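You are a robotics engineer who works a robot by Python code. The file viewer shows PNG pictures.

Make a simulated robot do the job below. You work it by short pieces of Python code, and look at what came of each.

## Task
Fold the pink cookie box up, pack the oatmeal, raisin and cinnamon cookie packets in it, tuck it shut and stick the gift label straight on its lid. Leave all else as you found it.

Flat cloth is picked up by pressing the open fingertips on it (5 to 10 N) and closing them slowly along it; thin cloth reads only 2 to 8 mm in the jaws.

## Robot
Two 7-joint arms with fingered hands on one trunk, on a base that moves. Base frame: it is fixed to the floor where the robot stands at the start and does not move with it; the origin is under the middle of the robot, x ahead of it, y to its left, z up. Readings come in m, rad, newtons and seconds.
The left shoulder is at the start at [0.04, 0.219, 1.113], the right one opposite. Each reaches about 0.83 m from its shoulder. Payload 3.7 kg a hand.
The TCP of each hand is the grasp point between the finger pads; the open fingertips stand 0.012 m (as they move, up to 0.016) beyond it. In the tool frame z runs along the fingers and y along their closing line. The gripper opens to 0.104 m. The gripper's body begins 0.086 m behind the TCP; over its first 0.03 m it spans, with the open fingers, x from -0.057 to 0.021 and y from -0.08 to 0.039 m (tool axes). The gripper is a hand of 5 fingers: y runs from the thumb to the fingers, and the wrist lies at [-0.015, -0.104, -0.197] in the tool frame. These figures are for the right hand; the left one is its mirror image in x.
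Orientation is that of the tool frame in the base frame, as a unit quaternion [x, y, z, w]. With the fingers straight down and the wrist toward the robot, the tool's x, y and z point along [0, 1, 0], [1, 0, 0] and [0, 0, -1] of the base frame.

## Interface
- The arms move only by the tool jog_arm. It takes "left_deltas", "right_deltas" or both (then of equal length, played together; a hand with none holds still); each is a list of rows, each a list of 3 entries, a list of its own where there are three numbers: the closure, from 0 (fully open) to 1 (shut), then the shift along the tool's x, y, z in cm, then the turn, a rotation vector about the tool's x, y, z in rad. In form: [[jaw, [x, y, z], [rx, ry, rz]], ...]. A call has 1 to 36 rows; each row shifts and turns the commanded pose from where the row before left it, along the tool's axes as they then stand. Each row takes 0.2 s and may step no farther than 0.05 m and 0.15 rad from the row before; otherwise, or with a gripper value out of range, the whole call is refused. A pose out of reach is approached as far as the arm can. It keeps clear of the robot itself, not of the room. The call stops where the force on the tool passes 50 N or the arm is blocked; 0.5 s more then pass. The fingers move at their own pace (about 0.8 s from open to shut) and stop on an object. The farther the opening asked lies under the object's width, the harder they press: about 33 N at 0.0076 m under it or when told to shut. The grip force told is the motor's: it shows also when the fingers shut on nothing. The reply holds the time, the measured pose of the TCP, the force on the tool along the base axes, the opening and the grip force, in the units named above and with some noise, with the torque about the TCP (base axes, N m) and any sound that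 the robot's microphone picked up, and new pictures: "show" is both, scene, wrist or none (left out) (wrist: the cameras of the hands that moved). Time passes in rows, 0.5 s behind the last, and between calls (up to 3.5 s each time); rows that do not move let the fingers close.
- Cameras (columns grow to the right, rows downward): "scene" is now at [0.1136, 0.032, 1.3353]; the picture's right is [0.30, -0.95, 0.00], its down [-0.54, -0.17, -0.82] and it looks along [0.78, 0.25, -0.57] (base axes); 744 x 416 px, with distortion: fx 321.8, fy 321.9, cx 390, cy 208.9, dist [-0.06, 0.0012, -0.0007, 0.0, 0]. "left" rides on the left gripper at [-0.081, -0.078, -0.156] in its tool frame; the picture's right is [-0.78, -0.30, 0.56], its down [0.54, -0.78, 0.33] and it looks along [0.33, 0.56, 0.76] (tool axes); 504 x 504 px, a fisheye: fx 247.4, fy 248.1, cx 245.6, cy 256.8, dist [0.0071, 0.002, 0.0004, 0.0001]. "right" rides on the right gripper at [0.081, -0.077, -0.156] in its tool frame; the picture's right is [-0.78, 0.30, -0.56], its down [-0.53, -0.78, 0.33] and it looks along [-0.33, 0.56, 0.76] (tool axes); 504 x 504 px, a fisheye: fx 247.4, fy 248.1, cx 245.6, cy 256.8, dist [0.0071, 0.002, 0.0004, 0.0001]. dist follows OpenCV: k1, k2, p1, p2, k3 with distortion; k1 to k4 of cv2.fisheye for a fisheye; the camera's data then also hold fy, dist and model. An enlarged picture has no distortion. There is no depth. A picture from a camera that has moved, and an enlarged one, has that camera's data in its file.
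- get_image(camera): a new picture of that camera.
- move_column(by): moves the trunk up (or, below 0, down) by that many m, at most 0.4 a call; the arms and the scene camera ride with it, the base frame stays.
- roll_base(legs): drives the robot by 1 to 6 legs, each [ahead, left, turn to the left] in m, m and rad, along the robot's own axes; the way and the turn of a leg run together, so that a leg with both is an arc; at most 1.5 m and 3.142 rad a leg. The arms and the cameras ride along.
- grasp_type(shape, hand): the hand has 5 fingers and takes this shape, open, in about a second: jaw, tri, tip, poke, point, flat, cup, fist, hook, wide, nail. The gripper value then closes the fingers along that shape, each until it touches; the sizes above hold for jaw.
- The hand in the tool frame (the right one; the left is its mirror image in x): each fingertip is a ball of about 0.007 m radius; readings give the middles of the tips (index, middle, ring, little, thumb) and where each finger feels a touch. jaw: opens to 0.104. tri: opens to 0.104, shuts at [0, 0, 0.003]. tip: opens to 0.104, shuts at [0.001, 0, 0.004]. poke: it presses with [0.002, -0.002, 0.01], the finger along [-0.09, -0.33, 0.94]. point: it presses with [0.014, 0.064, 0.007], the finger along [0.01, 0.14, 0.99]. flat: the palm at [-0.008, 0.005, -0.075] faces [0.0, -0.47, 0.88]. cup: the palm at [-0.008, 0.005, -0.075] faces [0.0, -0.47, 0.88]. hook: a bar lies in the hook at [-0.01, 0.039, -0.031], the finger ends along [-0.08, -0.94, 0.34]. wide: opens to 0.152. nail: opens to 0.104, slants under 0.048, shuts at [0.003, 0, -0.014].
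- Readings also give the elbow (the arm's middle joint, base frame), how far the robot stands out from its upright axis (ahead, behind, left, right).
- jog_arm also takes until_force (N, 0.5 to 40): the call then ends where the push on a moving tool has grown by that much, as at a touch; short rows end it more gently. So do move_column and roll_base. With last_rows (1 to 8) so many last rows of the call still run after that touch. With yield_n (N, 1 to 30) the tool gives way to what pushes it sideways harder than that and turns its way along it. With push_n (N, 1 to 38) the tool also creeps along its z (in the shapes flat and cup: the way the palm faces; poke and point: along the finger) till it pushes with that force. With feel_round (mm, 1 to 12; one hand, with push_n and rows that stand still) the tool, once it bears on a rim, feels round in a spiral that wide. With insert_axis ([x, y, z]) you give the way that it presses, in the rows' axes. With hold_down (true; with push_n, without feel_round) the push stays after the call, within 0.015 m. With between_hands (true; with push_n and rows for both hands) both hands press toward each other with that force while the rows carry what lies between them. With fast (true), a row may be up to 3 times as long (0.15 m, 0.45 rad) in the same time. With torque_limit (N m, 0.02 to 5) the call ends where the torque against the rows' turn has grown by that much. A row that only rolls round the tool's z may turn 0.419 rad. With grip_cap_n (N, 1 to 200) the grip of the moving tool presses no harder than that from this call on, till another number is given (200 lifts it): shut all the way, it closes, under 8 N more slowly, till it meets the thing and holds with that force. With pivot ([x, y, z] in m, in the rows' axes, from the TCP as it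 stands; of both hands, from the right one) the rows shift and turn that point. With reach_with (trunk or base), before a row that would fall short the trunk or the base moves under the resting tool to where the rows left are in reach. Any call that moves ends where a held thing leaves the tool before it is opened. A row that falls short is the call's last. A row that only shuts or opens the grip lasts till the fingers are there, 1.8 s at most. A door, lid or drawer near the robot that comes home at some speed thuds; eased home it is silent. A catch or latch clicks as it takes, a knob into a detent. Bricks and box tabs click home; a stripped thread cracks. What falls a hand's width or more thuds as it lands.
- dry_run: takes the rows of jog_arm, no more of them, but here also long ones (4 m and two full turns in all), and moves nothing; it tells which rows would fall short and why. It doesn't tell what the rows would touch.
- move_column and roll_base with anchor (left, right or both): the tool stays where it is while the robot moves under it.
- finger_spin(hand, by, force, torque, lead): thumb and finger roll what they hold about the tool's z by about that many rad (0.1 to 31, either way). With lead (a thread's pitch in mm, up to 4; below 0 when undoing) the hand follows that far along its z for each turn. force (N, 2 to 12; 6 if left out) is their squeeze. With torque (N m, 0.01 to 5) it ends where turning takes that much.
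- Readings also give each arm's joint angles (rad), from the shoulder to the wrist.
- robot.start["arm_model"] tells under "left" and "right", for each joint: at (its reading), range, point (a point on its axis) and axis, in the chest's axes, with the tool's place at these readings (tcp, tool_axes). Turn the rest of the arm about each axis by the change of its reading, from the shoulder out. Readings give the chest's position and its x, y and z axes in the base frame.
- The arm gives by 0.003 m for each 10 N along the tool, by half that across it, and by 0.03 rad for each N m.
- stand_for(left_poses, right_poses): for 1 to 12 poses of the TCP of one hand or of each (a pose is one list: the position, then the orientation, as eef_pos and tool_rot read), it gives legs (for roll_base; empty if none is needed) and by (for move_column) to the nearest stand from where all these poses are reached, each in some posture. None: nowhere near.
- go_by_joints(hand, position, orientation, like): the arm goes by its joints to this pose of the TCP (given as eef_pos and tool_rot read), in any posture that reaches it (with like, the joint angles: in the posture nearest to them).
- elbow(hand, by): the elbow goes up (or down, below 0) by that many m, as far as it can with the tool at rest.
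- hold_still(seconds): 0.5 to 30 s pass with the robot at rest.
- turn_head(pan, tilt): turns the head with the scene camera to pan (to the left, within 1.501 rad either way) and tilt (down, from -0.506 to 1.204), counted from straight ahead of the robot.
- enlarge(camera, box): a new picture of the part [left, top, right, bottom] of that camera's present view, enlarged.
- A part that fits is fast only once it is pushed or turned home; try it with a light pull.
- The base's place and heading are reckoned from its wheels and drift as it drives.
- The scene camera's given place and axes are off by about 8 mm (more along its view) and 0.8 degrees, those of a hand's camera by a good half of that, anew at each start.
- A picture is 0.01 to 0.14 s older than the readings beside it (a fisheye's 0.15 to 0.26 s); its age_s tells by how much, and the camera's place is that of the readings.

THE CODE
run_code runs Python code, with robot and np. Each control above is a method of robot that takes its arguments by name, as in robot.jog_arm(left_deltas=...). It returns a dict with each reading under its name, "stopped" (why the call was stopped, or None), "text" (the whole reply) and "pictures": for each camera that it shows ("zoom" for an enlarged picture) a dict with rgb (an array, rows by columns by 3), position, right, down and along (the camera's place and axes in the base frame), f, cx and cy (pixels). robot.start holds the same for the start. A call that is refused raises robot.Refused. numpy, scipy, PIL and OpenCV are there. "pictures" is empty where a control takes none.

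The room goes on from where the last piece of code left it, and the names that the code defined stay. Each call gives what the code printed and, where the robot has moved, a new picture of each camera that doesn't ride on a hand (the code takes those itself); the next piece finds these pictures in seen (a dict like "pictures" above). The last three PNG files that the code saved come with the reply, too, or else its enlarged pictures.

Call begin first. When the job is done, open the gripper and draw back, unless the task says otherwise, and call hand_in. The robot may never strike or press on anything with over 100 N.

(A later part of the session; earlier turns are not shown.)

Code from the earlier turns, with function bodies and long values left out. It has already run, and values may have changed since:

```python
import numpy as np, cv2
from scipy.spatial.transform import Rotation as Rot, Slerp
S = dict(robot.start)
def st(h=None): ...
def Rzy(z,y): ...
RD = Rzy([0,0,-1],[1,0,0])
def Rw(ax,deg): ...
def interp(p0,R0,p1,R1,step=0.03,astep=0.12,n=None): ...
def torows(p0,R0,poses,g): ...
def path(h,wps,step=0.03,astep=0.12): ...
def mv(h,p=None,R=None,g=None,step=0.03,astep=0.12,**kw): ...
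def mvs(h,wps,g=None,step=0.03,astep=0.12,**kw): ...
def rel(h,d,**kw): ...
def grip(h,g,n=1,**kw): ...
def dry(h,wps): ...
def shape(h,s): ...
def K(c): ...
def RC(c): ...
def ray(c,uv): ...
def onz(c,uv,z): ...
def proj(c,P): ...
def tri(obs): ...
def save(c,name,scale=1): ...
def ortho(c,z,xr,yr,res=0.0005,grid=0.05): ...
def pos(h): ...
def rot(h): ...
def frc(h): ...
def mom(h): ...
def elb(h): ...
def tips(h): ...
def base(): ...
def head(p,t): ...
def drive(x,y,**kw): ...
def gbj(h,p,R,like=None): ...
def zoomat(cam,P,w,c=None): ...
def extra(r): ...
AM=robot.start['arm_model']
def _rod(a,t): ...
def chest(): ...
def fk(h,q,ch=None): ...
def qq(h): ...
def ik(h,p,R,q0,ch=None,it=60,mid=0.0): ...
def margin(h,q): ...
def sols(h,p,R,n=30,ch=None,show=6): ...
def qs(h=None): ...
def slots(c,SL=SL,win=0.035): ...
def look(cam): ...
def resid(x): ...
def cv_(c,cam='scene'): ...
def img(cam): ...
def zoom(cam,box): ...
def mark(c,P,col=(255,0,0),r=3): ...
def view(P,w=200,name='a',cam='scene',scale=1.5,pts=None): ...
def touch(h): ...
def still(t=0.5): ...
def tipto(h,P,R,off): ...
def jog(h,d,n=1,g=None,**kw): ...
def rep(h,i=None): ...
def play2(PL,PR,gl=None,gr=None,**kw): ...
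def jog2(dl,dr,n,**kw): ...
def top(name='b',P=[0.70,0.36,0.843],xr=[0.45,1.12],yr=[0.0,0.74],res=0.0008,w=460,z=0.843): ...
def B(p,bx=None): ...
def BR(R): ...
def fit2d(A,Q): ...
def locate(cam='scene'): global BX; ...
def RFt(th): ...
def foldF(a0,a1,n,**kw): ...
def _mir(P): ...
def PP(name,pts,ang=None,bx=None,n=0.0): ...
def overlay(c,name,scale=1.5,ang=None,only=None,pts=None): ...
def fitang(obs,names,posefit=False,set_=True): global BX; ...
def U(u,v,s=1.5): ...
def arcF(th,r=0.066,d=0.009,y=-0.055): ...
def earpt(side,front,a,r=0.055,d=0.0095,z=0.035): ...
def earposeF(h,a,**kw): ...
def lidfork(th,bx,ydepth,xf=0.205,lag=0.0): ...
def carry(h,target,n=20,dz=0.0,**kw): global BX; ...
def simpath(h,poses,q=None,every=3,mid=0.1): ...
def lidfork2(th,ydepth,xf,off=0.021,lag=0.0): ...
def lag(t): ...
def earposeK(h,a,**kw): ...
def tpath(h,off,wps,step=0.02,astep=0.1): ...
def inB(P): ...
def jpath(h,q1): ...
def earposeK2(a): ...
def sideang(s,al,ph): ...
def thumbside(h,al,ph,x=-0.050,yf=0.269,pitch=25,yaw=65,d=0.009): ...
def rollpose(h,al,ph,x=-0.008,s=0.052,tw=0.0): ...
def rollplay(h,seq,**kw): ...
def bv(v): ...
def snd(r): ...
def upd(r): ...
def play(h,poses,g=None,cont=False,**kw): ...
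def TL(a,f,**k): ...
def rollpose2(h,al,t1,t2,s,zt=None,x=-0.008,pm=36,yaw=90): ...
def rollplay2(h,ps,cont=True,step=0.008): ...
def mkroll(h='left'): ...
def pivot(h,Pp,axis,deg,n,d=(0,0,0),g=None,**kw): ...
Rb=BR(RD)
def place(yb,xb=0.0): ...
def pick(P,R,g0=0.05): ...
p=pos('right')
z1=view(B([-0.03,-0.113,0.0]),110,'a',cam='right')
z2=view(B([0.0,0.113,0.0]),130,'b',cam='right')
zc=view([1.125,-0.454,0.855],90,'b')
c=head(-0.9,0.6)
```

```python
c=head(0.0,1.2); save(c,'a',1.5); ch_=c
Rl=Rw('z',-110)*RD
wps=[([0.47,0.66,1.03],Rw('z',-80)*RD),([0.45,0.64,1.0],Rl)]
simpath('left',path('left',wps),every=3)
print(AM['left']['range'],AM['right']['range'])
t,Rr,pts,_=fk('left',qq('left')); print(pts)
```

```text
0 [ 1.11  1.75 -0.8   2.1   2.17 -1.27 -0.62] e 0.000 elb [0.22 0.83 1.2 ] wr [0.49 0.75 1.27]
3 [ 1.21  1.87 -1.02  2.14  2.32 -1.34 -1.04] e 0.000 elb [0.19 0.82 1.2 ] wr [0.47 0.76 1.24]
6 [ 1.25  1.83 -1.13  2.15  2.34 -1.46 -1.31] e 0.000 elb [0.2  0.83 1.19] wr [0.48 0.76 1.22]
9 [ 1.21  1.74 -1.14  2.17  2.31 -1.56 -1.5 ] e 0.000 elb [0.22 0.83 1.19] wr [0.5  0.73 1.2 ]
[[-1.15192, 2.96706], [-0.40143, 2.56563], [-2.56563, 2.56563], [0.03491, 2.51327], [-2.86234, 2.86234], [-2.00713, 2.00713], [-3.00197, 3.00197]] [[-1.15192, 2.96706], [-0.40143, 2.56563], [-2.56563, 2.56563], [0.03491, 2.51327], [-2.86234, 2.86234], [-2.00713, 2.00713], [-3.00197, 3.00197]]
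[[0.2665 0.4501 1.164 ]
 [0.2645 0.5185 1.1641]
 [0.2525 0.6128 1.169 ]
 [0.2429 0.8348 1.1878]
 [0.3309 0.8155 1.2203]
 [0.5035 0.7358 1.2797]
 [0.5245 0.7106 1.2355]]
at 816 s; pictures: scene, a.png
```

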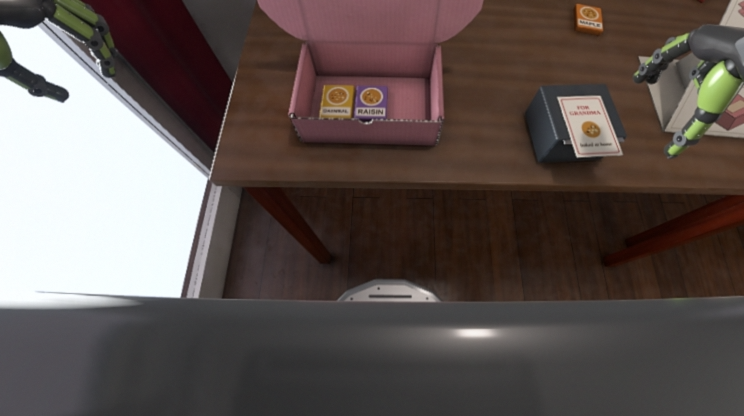

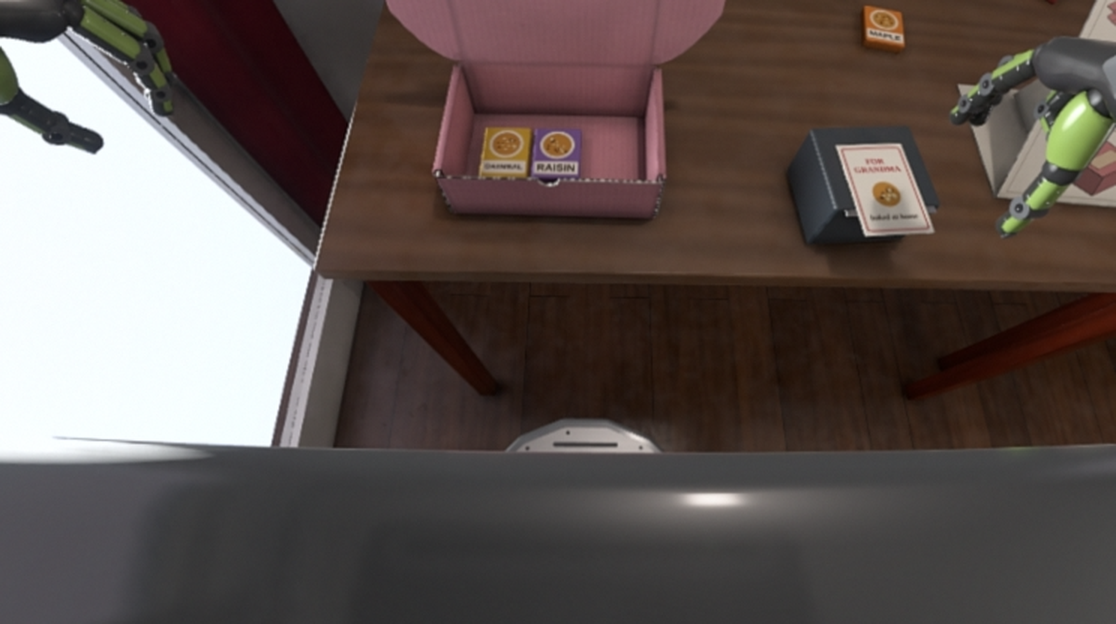

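```python
Rl=Rw('z',-115)*Rw('y',-20)*RD
wps=[([0.47,0.66,1.04],Rw('z',-80)*RD),([0.45,0.62,1.02],Rl)]
q=simpath('left',path('left',wps),every=4)
print(dry('left',wps))
mvs('left',wps); st('left')
cl=img('left'); save(cl,'a',2)
```

```text
0 [ 1.11  1.75 -0.79  2.1   2.17 -1.27 -0.61] e 0.000 elb [0.22 0.83 1.2 ] wr [0.49 0.75 1.27]
4 [ 1.24  1.89 -1.06  2.15  2.35 -1.4  -1.15] e 0.000 elb [0.18 0.82 1.2 ] wr [0.47 0.77 1.24]
8 [ 1.28  1.75 -1.22  2.04  2.53 -1.58 -1.5 ] e 0.000 elb [0.22 0.83 1.18] wr [0.51 0.77 1.19]
10 [ 1.25  1.66 -1.26  2.    2.59 -1.66 -1.65] e 0.000 elb [0.25 0.84 1.17] wr [0.53 0.76 1.17]
every row is in reach
left fingertips at the last pose, as now bent (base frame): [[0.156, 0.723, 1.026], [0.173, 0.723, 1.026], [0.19, 0.724, 1.03], [0.204, 0.725, 1.042], [0.163, 0.775, 1.008]]
left p [0.4536 0.6203 1.0209] x [ 0.91 -0.42 -0.  ] y [-0.39 -0.85  0.34] z [-0.15 -0.31 -0.94] F [ 0.0404  0.0915 -0.9   ] gap 0.0401 gf 0.1 jaw
at 819 s; pictures: scene, a.png
```

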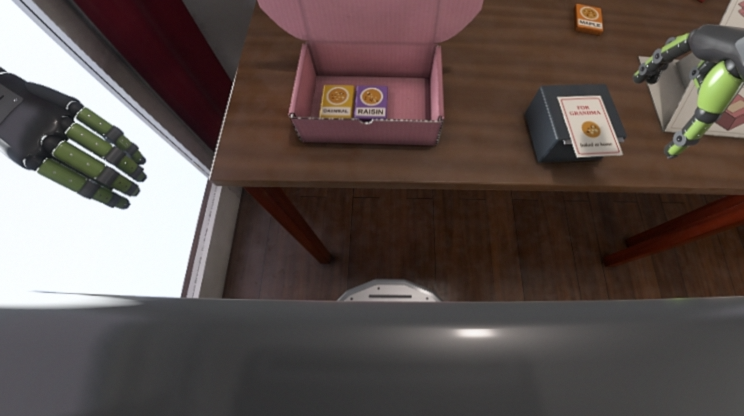

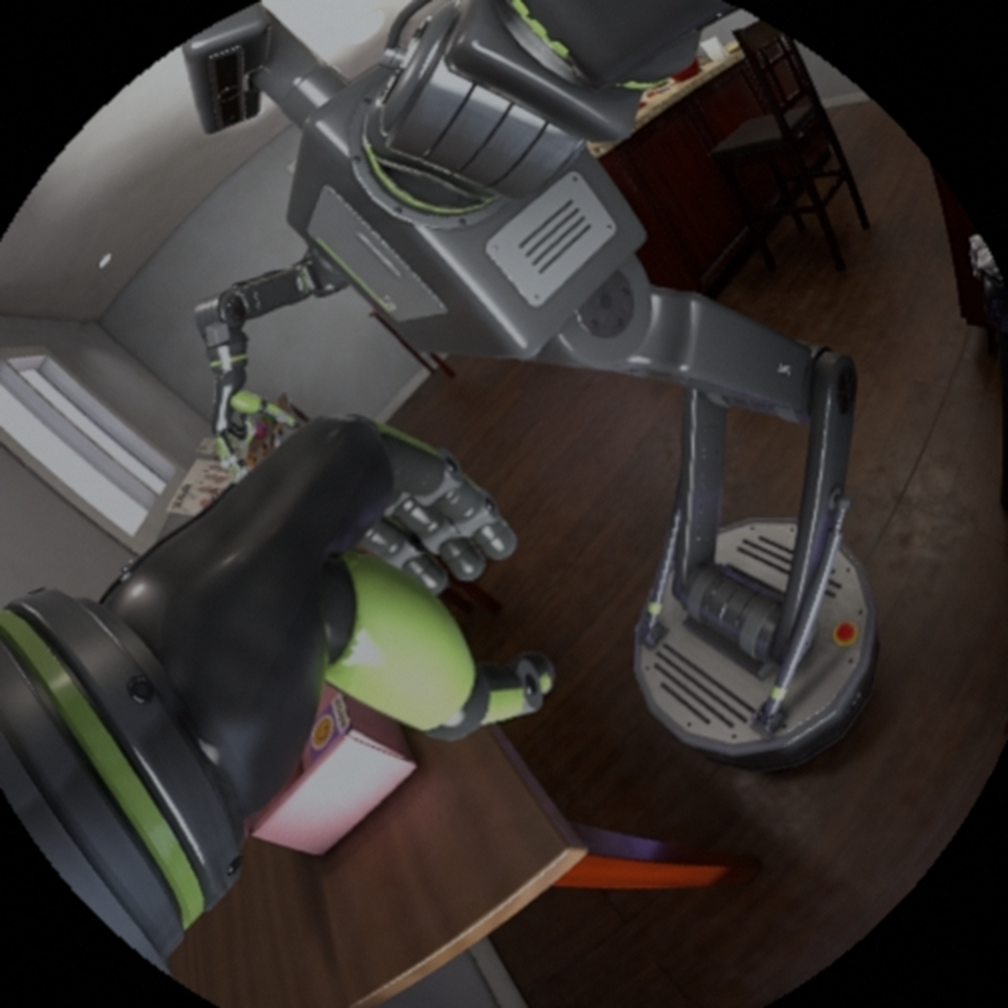

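```python
b=base(); Rb_=Rot.from_rotvec([0,0,b[2]])
def onyrel(c,uv,yr):
    o=Rb_.inv().apply(c['position']-[b[0],b[1],0]); d=Rb_.inv().apply(ray(c,uv)[0]); t=(yr-o[1])/d[1]; return o+t*d
for nm,uv,yrs in [('hip',(607,305),(0.05,0.08)),('chest fb',(528,358),(0.10,0.14)),('chest back b',(645,240),(0.10,0.14)),('leg front',(640,372),(0.05,0.08)),('leg front2',(690,385),(0.05,0.08)),('knee',(835,380),(0.07,0.1)),('strut foot',(765,720),(0.1,0.13)),('strut top',(842,505),(0.1,0.13)),('chest front',(289,215),(-0.1,-0.14))]:
    print(nm,[onyrel(cl,U(*uv,2),y).round(3) for y in yrs])
mvs('left',[([0.47,0.66,1.05],Rw('z',-80)*RD),([0.55,0.62,1.10],Rw('z',-50)*RD)]); qs('left')
Pc=np.array([1.1255,-0.454,0.855]); Rc=Rw('z',-46)*RD
def chs(x,y,yaw,z): return (np.array([x,y,z]),Rot.from_rotvec([0,0,np.radians(yaw)]).as_matrix())
print(chest())
for (x,y,yaw,z) in [(0.38,-0.25,-40,1.2),(0.38,-0.2,-60,1.2),(0.42,-0.25,-50,1.2),(0.42,-0.2,-30,1.18),(0.42,-0.25,-50,1.15)]:
    print(x,y,yaw,z); sols('left',Pc,Rc,n=8,ch=chs(x,y,yaw,z),show=3)
```

```text
hip [array([-0.045,  0.05 ,  0.945]), array([-0.026,  0.08 ,  0.959])]
chest fb [array([0.079, 0.1  , 0.988]), array([0.093, 0.14 , 1.005])]
chest back b [array([-0.093,  0.1  ,  0.987]), array([-0.059,  0.14 ,  1.004])]
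leg front [array([-0.033,  0.05 ,  0.861]), array([-0.015,  0.08 ,  0.882])]
leg front2 [array([-0.083,  0.05 ,  0.795]), array([-0.062,  0.08 ,  0.82 ])]
knee [array([-0.352,  0.07 ,  0.571]), array([-0.309,  0.1  ,  0.614])]
strut foot [array([0.117, 0.1  , 0.075]), array([0.125, 0.13 , 0.163])]
strut top [array([-0.242,  0.1  ,  0.381]), array([-0.204,  0.13 ,  0.444])]
chest front [array([ 0.096, -0.1  ,  1.23 ]), array([ 0.088, -0.14 ,  1.237])]
left [ 1.126  1.644 -0.648  2.161  2.072 -1.326 -0.3  ] elbow [0.251  0.8364 1.1851]
(array([0.2318, 0.3006, 1.1636]), array([[ 0.9996, -0.0284, -0.0001],
       [ 0.0284,  0.9996,  0.0001],
       [ 0.0001, -0.0001,  1.    ]]))
0.38 -0.25 -40 1.2
[ 1.13  0.45 -0.9   0.59  1.03 -0.84 -0.1 ] m 0.56 elbow [ 0.84 -0.19  1.09]
[ 1.02  0.28 -0.18  0.59  0.48 -0.99 -0.29] m 0.56 elbow [ 0.81 -0.22  1.06]
[ 1.1   0.03  0.78  0.59 -0.3  -1.01 -0.64] m 0.43 elbow [ 0.79 -0.28  1.07]
0.38 -0.2 -60 1.2
[ 0.91  0.96 -0.9   1.    1.08 -0.83  0.23] m 0.96 elbow [ 0.89 -0.14  1.09]
[ 0.7   0.5   0.25  0.99  0.35 -1.18 -0.24] m 0.83 elbow [ 0.82 -0.21  1.  ]
[ 1.    0.13  1.1   0.99 -0.36 -1.17 -0.78] m 0.54 elbow [ 0.77 -0.33  1.04]
0.42 -0.25 -50 1.2
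[ 0.91  0.89 -0.94  1.19  0.97 -0.88  0.33] m 1.13 elbow [ 0.9  -0.12  1.08]
[ 0.64  0.48 -0.02  1.19  0.47 -1.21 -0.1 ] m 0.79 elbow [ 0.84 -0.19  0.99]
[ 0.78  0.06  0.66  1.19 -0.08 -1.31 -0.59] m 0.46 elbow [ 0.79 -0.3   0.99]
0.42 -0.2 -30 1.18
0.42 -0.25 -50 1.15
[ 0.99  0.93 -0.94  1.26  1.01 -0.98  0.35] m 1.02 elbow [ 0.91 -0.12  1.05]
[ 0.71  0.61 -0.18  1.26  0.6  -1.28  0.03] m 0.72 elbow [ 0.87 -0.17  0.97]
[ 0.87  0.02  0.7   1.26 -0.16 -1.43 -0.62] m 0.43 elbow [ 0.79 -0.32  0.96]
at 822 s; pictures: scene
```

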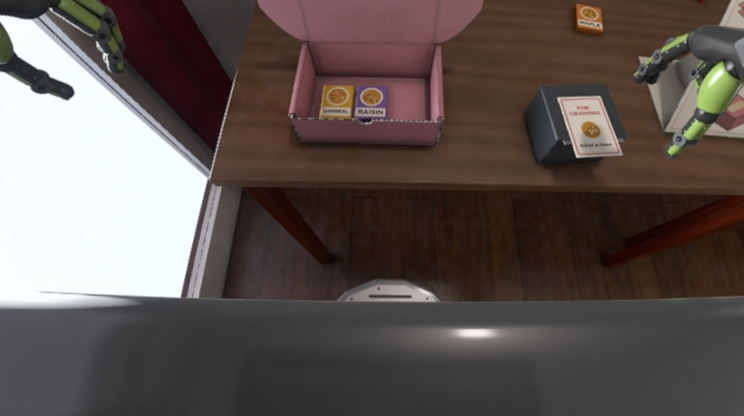

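```python
head(0.0,0.7)
mv('right',[0.50,0.04,1.0],None)
mv('left',[0.50,0.66,1.10],Rw('z',-20)*RD); qs()
upd(robot.move_column(by=0.05)); st()
r=drive(0.22,-0.15)
c=img('scene'); save(c,'a',1.5)
c=head(-0.7,1.0); save(c,'b',1.5)
```

```text
left [ 1.159  2.046 -0.712  2.349  2.018 -1.129  0.061] elbow [0.1402 0.8054 1.2306]
right [ 1.775  1.67  -1.405  2.513  1.361 -1.389  0.88 ] elbow [ 0.2718 -0.2331  1.1678]
left p [0.5005 0.6595 1.1508] x [ 0.34  0.94 -0.  ] y [ 0.94 -0.34 -0.  ] z [-0. -0. -1.] F [-0.008  -0.7615 -0.3   ] gap 0.0401 gf 0.1 jaw
right p [ 0.5671 -0.008   1.0907] x [-0.01  1.   -0.01] y [ 1.    0.01 -0.  ] z [-0.   -0.01 -1.  ] F [ 0.1346 -0.9337  1.2   ] gap 0.0896 gf 0.0 tri
base [ 0.2292 -0.1553  0.0456] None
at 831 s; pictures: scene, a.png, b.png
```

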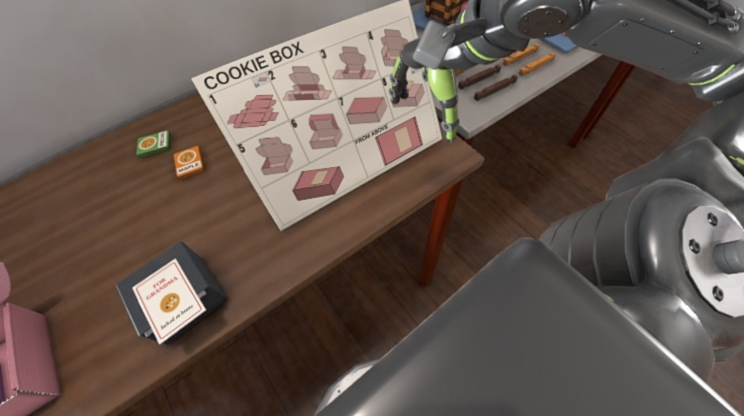

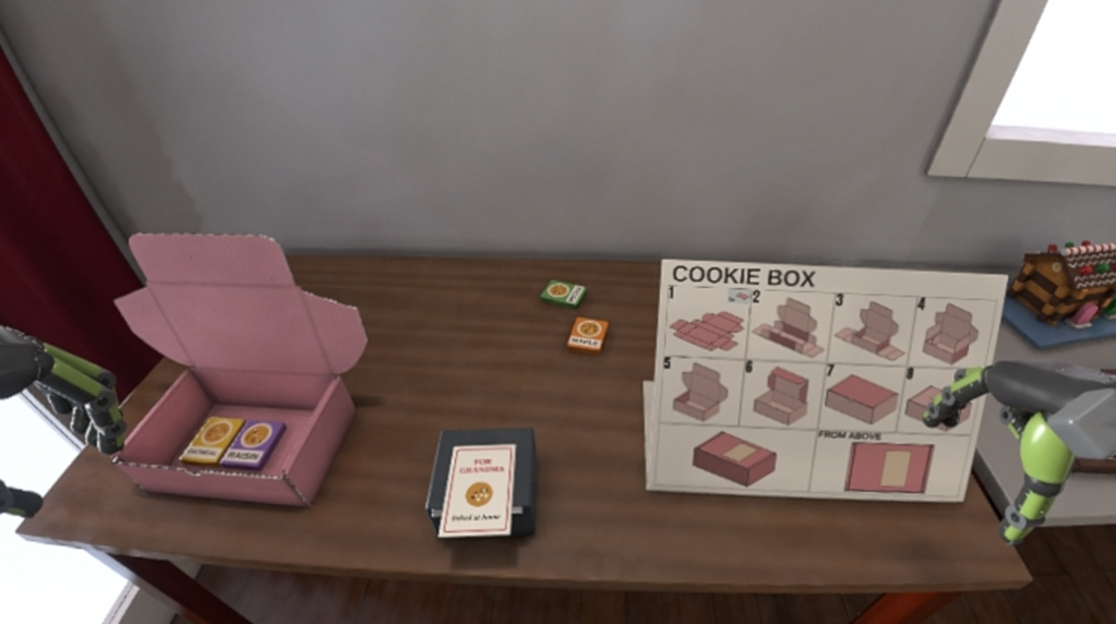

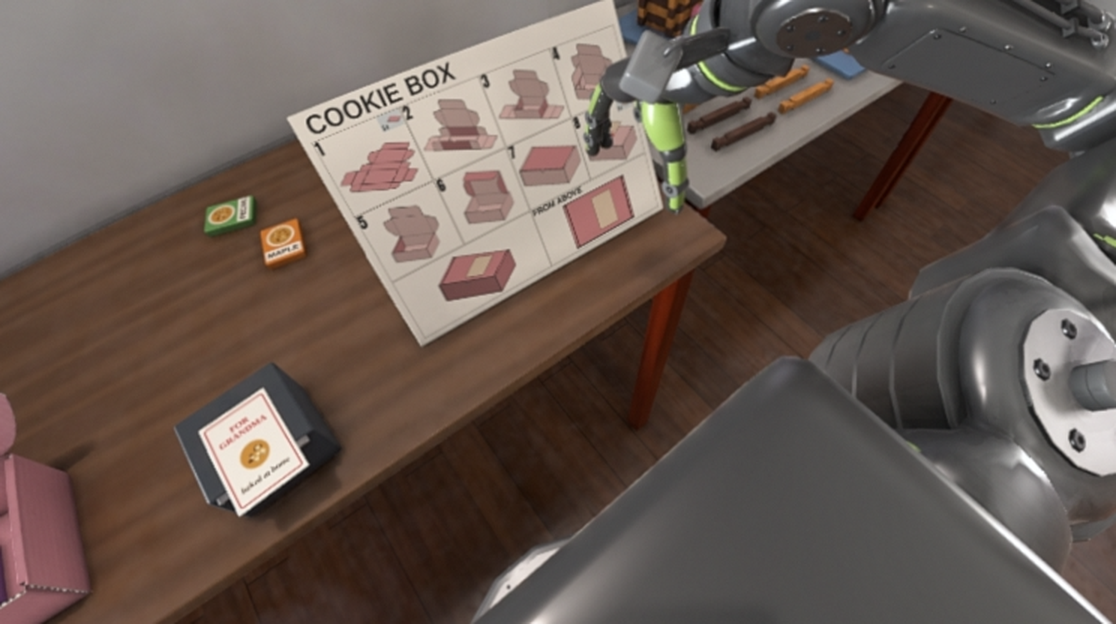

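```python
r=upd(robot.roll_base(legs=[[0,0,float(np.radians(-55)-base()[2])]])); print(base(),r['stopped']); st(); qs()
c=head(0.45,0.7); save(c,'a',1.5)
z1=view([0.75,-0.43,0.97],290,'b',scale=2)
z2=view([0.70,-0.53,0.885],110,'c'); zcard=z2
```

```text
[ 0.2297 -0.1547 -0.9874] None
left p [ 0.6764 -0.195   1.1513] x [0.98 0.21 0.  ] y [ 0.21 -0.98 -0.01] z [ 0.    0.01 -1.  ] F [-0.2126 -0.2341  0.5   ] gap 0.0401 gf 0.1 jaw
right p [ 0.144  -0.605   1.0899] x [ 0.84  0.54 -0.01] y [ 0.54 -0.84  0.  ] z [-0. -0. -1.] F [0.008  0.7615 0.3   ] gap 0.0896 gf 0.1 tri
left [ 1.155  2.04  -0.702  2.344  2.018 -1.14   0.063] elbow [0.6115 0.1859 1.2797]
right [ 1.888  1.667 -1.506  2.512  1.365 -1.405  0.876] elbow [-0.2008 -0.4761  1.2128]
at 835 s; pictures: scene, a.png, b.png, c.png
```

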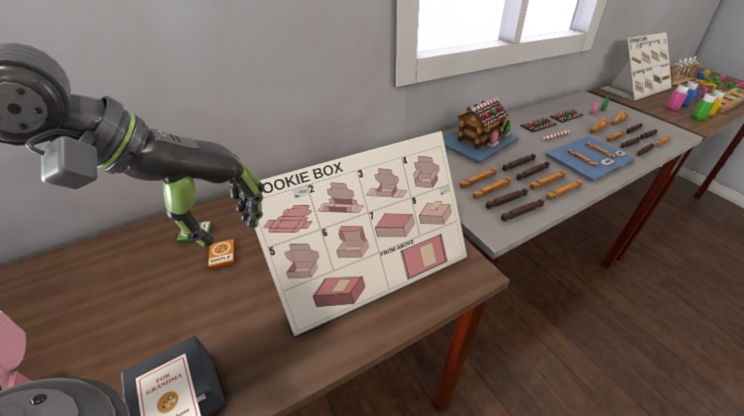

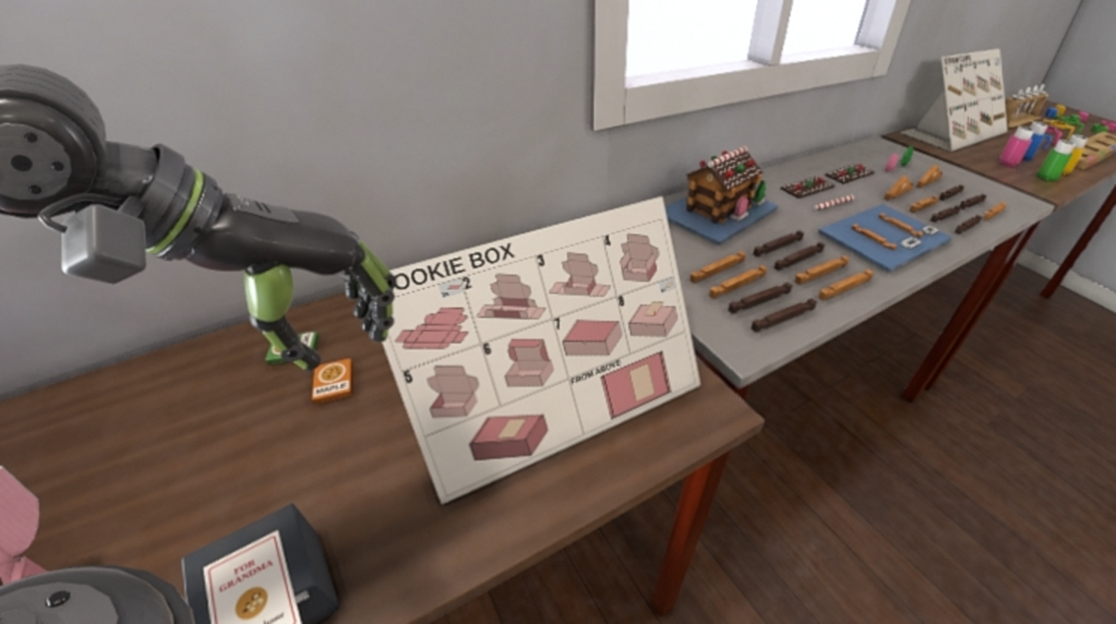

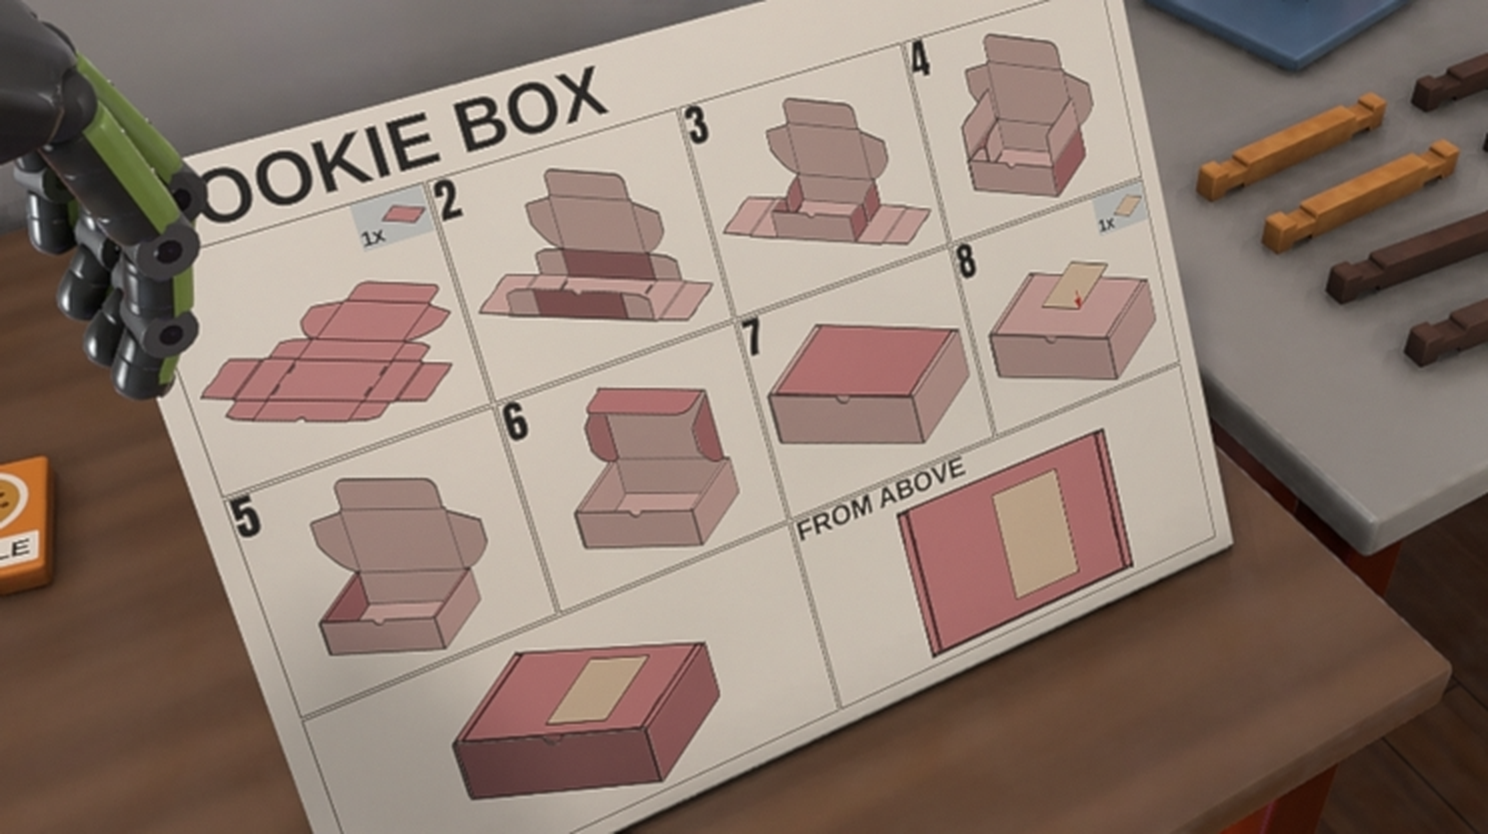

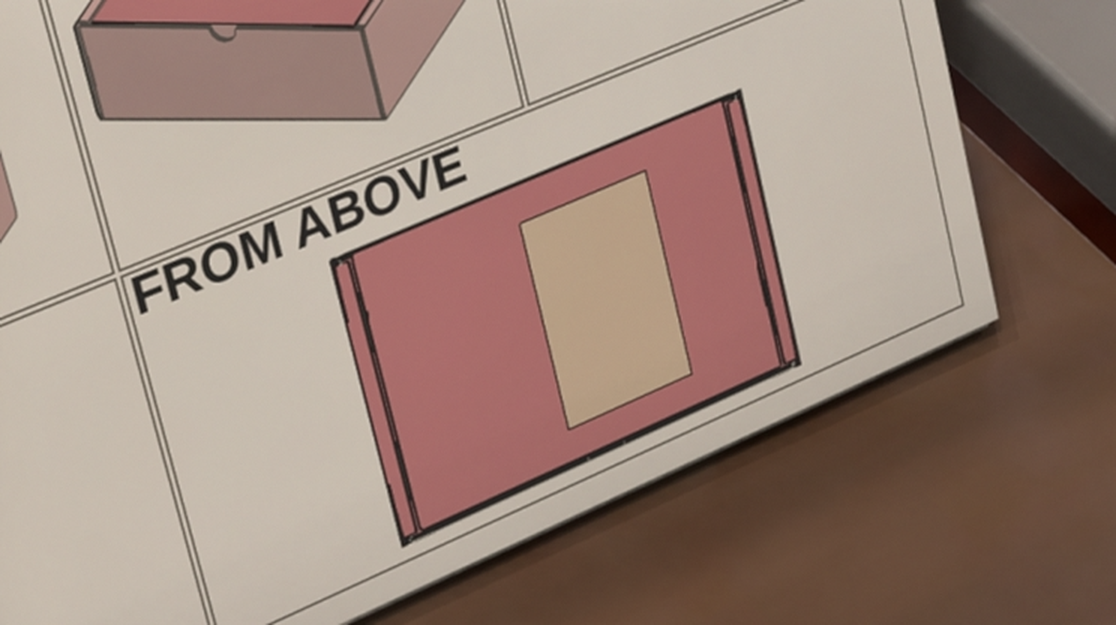

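```python
Hc=cv2.getPerspectiveTransform(np.float32([[332,261],[740,91],[800,363],[403,545]]),np.float32([[0.078,0.1238],[0.078,-0.1238],[-0.078,-0.1238],[-0.078,0.1238]]))
Lc=cv2.perspectiveTransform(np.float32([[[521,223],[647,171],[692,373],[569,429]]]),Hc)[0]; print(Lc,Lc.mean(0))
shape('left','tri')
Rc=Rw('z',-46)*RD
mv('left',[0.74,-0.10,1.15],Rc,g=0.05); qs('left')
r=drive(0.34,-0.15); st('left')
c=head(0.6,1.15); save(c,'a',1.5)
cl=img('left'); save(cl,'b',1.5)
```

```text
[[ 0.0576  0.0178]
 [ 0.057  -0.0596]
 [-0.0574 -0.059 ]
 [-0.0575  0.0183]] [-0.0001 -0.0206]
left [ 1.192  2.37  -0.876  2.304  1.894 -1.063  0.271] elbow [0.5162 0.2288 1.3043]
base [ 0.3471 -0.1494 -0.9834] None
left p [ 0.8563 -0.0982  1.149 ] x [ 0.72  0.69 -0.  ] y [ 0.69 -0.72 -0.  ] z [-0. -0. -1.] F [-0.4251 -0.4683 -0.3   ] gap 0.0979 gf 0.1 tri
at 841 s; pictures: scene, a.png, b.png
```

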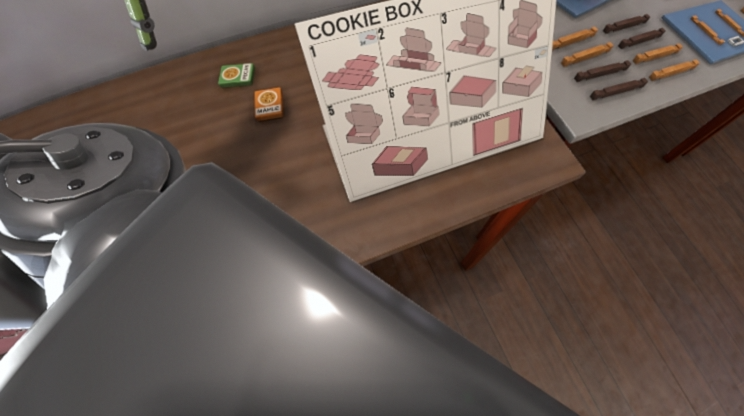

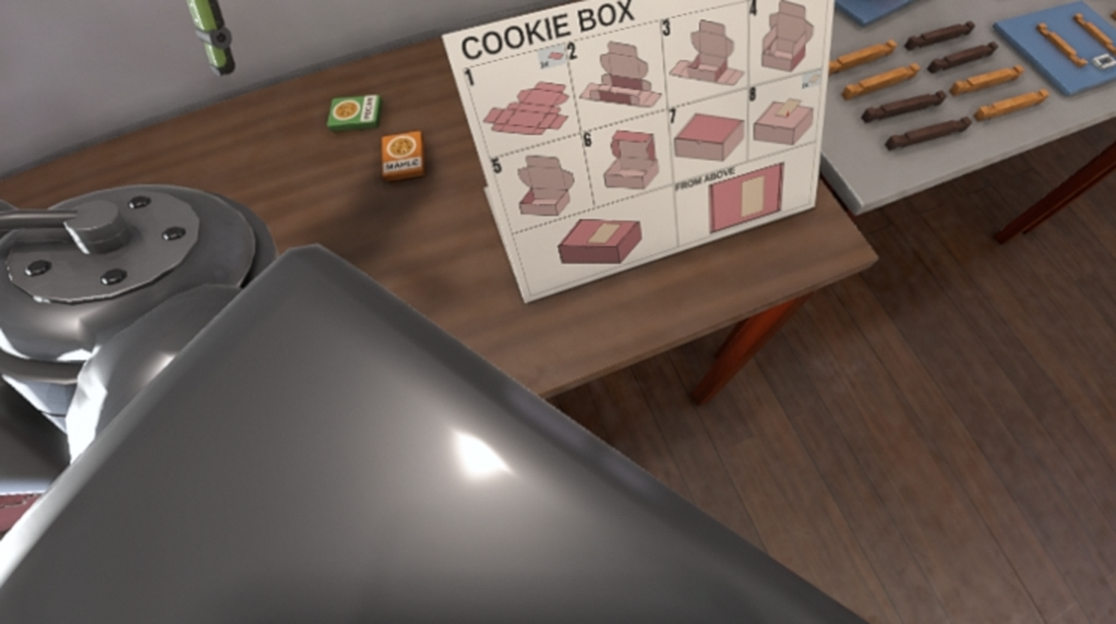

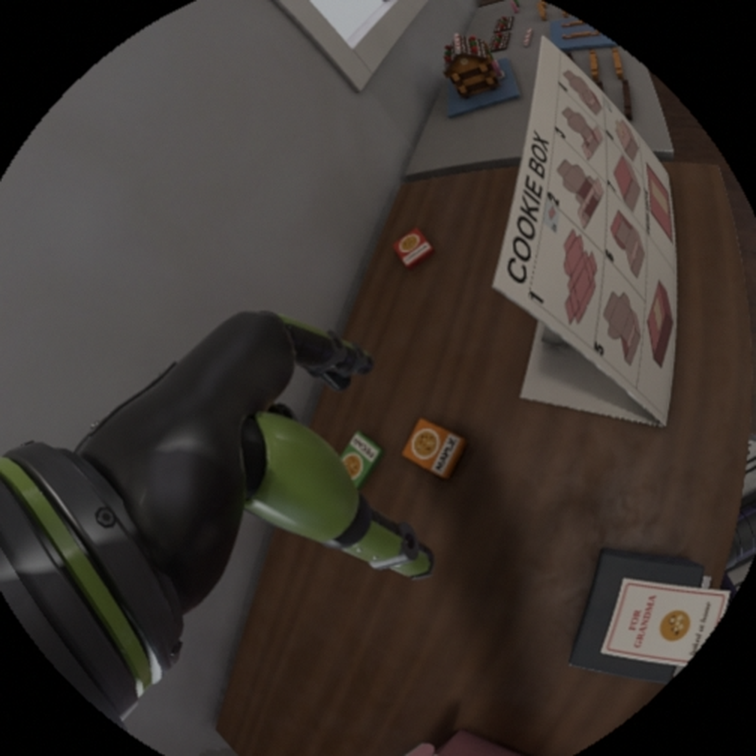

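```python
print('front edge',onz(c,U(560,390),0.84),onz(c,U(872,256),0.84))
print('card TL',tri([(c,U(444,36)),(cl,U(495,286))]),'BL',tri([(c,U(526,300)),(cl,U(664,425))]))
print('far edge',onz(cl,U(405,182),0.84),onz(cl,U(345,325),0.84),onz(cl,U(218,722),0.84))
print('cinn',onz(cl,U(412,248),0.855))
c2=head(0.45,0.7)
print('window corner',tri([(c2,(0,0)),(cl,U(360,90))])) if 0 else None
save(c2,'a',1.5)
def segd(P,A,Bp):
    t=np.clip((P-A)@(Bp-A)/((Bp-A)@(Bp-A)),0,1); return np.linalg.norm(P-(A+t*(Bp-A)))
CARD=[np.array([0.67+0.16*s,y,0.84+0.26*s]) for s in np.linspace(0,1,8) for y in np.linspace(-0.217,-0.64,15)]
def clr(h,q,ch=None):
    pts=fk(h,q,ch)[2]; return min(segd(P,pts[i],pts[j]) for P in CARD for i,j in ((1,3),(3,5)))
for (x,y) in [(0.42,-0.15),(0.44,-0.15),(0.44,-0.18),(0.46,-0.15)]:
    ch=chs(x,y,-56.3,1.213); q=qq('left')
    for P in [(1.0,-0.15,1.12),(1.07,-0.3,1.05),(1.1255,-0.454,1.0),(1.1255,-0.454,0.92),(1.1255,-0.454,0.855)]:
        q,e=ik('left',np.array(P),Rc,q,ch,mid=0.1)
    print(x,y,q.round(2),'e %.4f'%e,'elb',fk('left',q,ch)[2][3].round(2),'clr %.3f'%clr('left',q,ch))
```

```text
front edge [ 0.5681 -0.2231  0.84  ] [ 0.5829 -0.676   0.84  ]
card TL (array([ 0.8386, -0.2263,  1.1034]), array([0.0002, 0.0002])) BL (array([ 0.6902, -0.2238,  0.8448]), array([0.0002, 0.0002]))
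far edge [ 1.2254 -0.6782  0.84  ] [ 1.2334 -0.3075  0.84  ] [1.219  0.5925 0.84  ]
cinn [ 1.128  -0.4655  0.855 ]
0.42 -0.15 [ 0.96  0.74 -0.9   0.95  0.89 -0.87  0.34] e 0.0000 elb [ 0.91 -0.12  1.08] clr 0.108
0.44 -0.15 [ 0.94  0.78 -0.93  1.07  0.85 -0.89  0.45] e 0.0000 elb [ 0.93 -0.11  1.08] clr 0.123
0.44 -0.18 [ 0.92  0.89 -1.01  1.18  0.9  -0.86  0.5 ] e 0.0000 elb [ 0.94 -0.11  1.09] clr 0.119
0.46 -0.15 [ 0.92  0.81 -0.96  1.17  0.82 -0.92  0.55] e 0.0000 elb [ 0.95 -0.1   1.08] clr 0.134
at 842 s; pictures: scene, a.png
```

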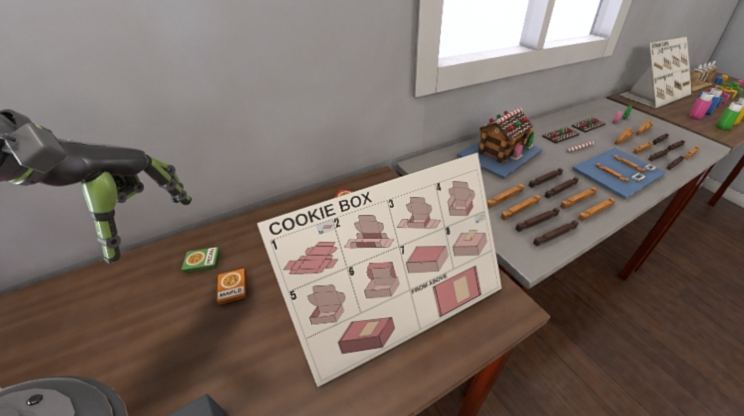

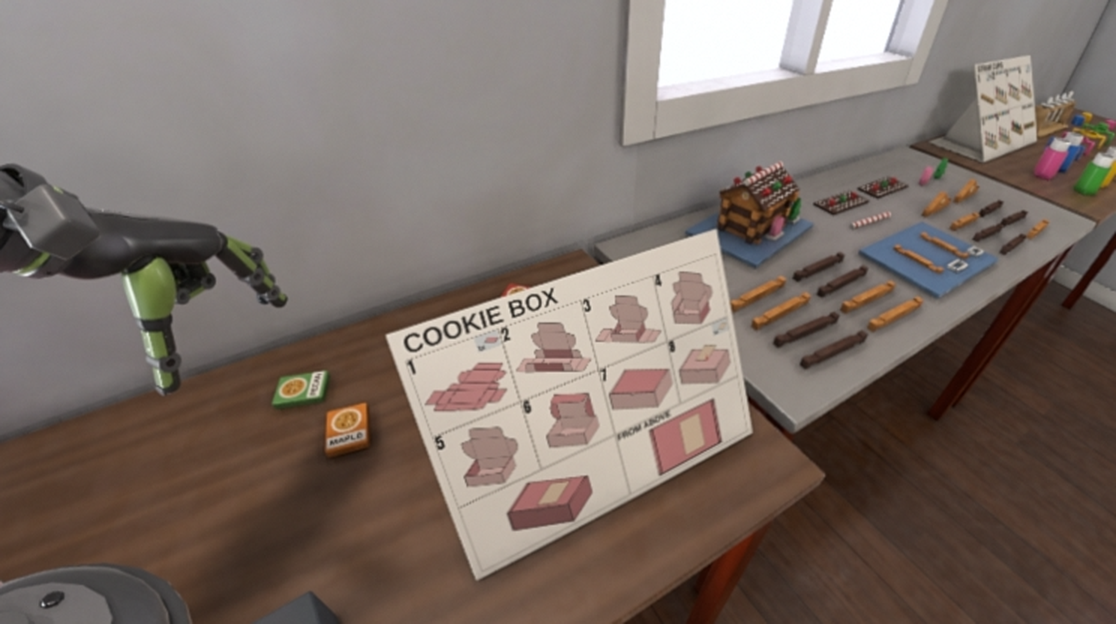

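```python
r=drive(0.445,-0.15); st('left')
wps=[([1.02,-0.17,1.13],Rc),([1.08,-0.32,1.05],Rc),([1.115,-0.455,0.98],Rc)]
print(dry('left',wps))
for w in wps:
    mvs('left',[w],until_force=8); qs('left'); print('clr %.3f'%clr('left',qq('left')))
cl=zoomat('left',[1.128,-0.465,0.855],260); save(cl,'a',1.5)
o=ortho(cl,0.855,(1.04,1.26),(-0.56,-0.36),res=0.0003,grid=0.02); save(o,'b')
```

```text
base [ 0.4419 -0.1509 -0.9844] None
left p [ 0.9579 -0.099   1.1494] x [ 0.72  0.69 -0.  ] y [ 0.69 -0.72 -0.  ] z [-0. -0. -1.] F [-0.008  -0.7615  0.4   ] gap 0.0979 gf 0.0 tri
every row is in reach
left fingertips at the last pose, as now bent (base frame): [[1.251, 0.003, 0.977], [1.258, 0.02, 0.977], [1.206, 0.059, 1.036], [1.209, 0.069, 1.043], [1.15, 0.055, 0.979]]
left [ 0.941  2.059 -0.745  2.142  1.676 -1.033  0.457] elbow [0.8316 0.1798 1.3028]
clr 0.265
left [ 0.829  1.302 -0.562  1.824  1.103 -1.347  0.576] elbow [0.948  0.0371 1.1613]
clr 0.214
left [ 1.005  0.829 -0.71   1.319  0.817 -1.265  0.447] elbow [ 0.9458 -0.1023  1.1066]
clr 0.130
at 863 s; pictures: scene, a.png, b.png
```

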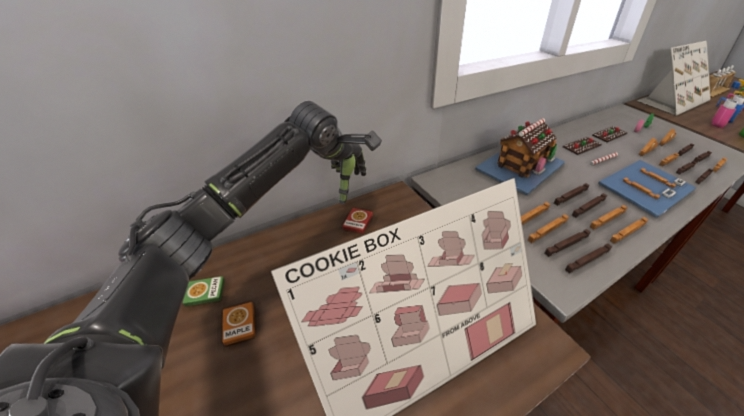

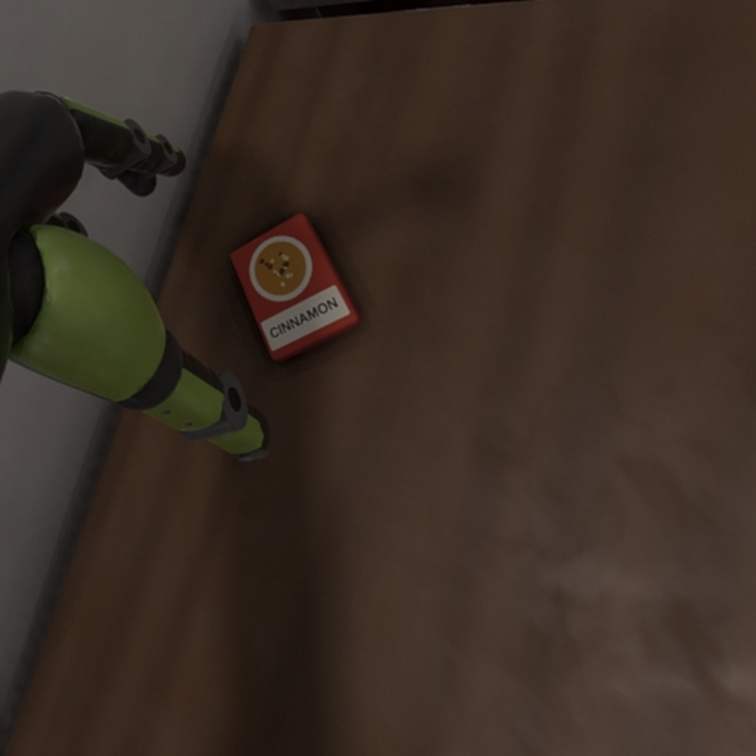

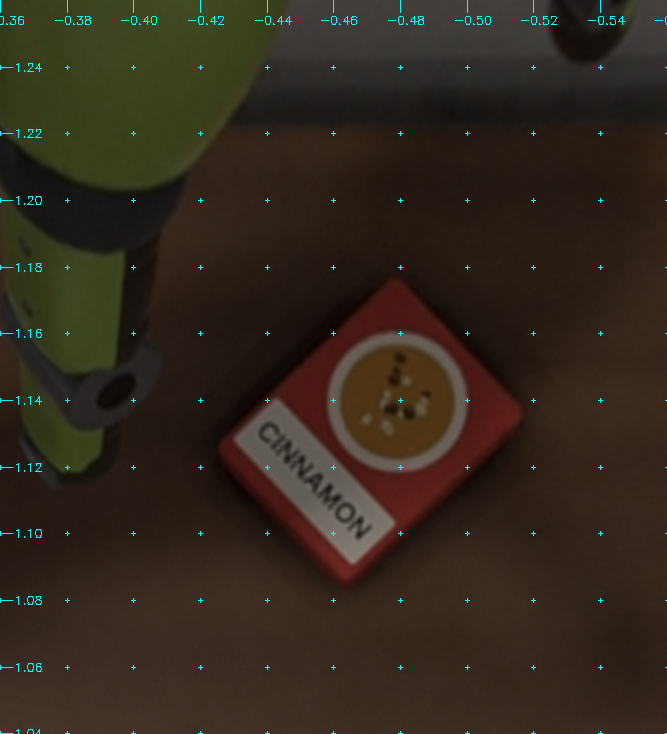

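```python
Pc=np.array([1.1306,-0.471,0.855]); pg=Pc-Rc.apply([0,0.001,0])
mvs('left',[([pg[0],pg[1],0.93],Rc),([pg[0],pg[1],0.88],Rc)],g=0.05,until_force=5); rep('left'); qs('left'); print('clr %.3f'%clr('left',qq('left')))
cl=zoomat('left',Pc,260); save(cl,'a',1.5)
o=ortho(cl,0.855,(1.04,1.26),(-0.56,-0.36),res=0.0003,grid=0.02); save(o,'b')
print(np.array(S['left_fingertips']))
```

```text
left p [ 1.1305 -0.4704  0.8789] F [-0.5 -0.4 -0.6] tip [[1.1624, -0.5177, 0.8748], [1.0912, -0.4292, 0.8765]] 
left [ 0.902  0.719 -0.733  1.091  0.752 -1.016  0.382] elbow [ 0.9267 -0.1264  1.072 ]
clr 0.109
[[-0.0097  0.0562  0.0044]
 [ 0.0095  0.056   0.004 ]
 [ 0.0252 -0.0072 -0.0548]
 [ 0.0363 -0.0081 -0.0614]
 [ 0.0001 -0.057   0.0021]]
at 868 s; pictures: scene, a.png, b.png
```

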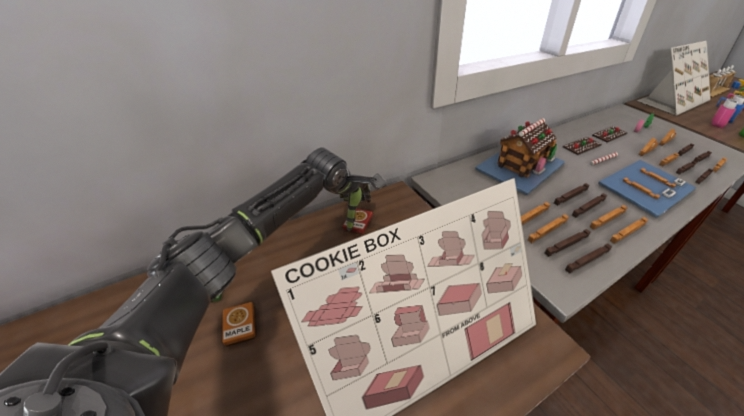

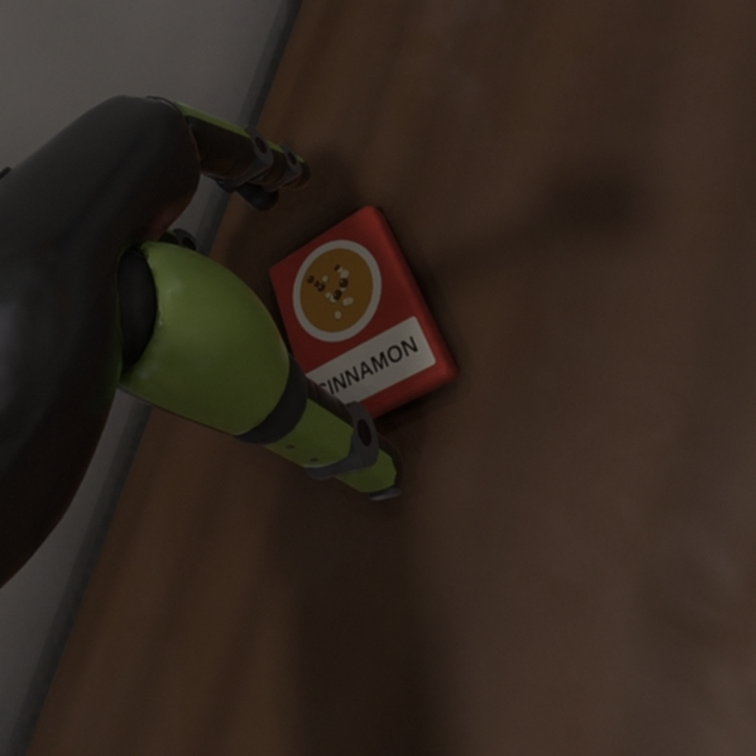

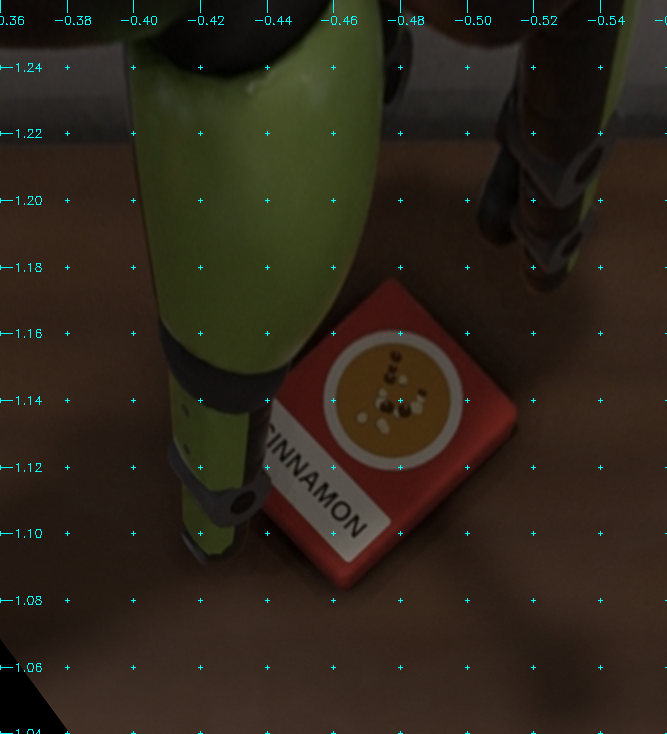

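```python
mv('left',[1.1305,-0.4695,0.8545],Rc,step=0.004,until_force=3); rep('left')
grip('left',0.17,2)
grip('left',1.0,1,grip_cap_n=8); grip('left',1.0,3); st('left'); print(touch('left'))
jog('left',[0,0,0.03],4); st('left'); print(touch('left'))
cl=zoomat('left',pos('left'),260); save(cl,'a',1.5)
```

```text
left p [ 1.1319 -0.4692  0.8542] F [ 0.9 -0.5 -0.4] tip [[1.1638, -0.5165, 0.8501], [1.0926, -0.428, 0.8518]] 
left p [ 1.1321 -0.4692  0.8546] x [ 0.72  0.69 -0.  ] y [ 0.69 -0.72  0.  ] z [ 0. -0. -1.] F [-0.2773  1.1059 -0.2   ] gap 0.0743 gf 7.8 tri
left_touch: [[-0.0091, 0.037, 0.004], [0.0086, 0.0364, 0.0039], -, -, [0.0006, -0.0391, 0.0042]]
left p [ 1.131 -0.47   0.885] x [ 0.72  0.69 -0.  ] y [ 0.69 -0.72 -0.  ] z [-0.  0. -1.] F [ 0.2261 -0.9741 -1.1   ] gap 0.0743 gf 8.0 tri
left_touch: [[-0.0089, 0.0371, 0.004], [0.0088, 0.0369, 0.0038], -, -, [0.0004, -0.039, 0.0045]]
at 874 s; pictures: scene, a.png
```

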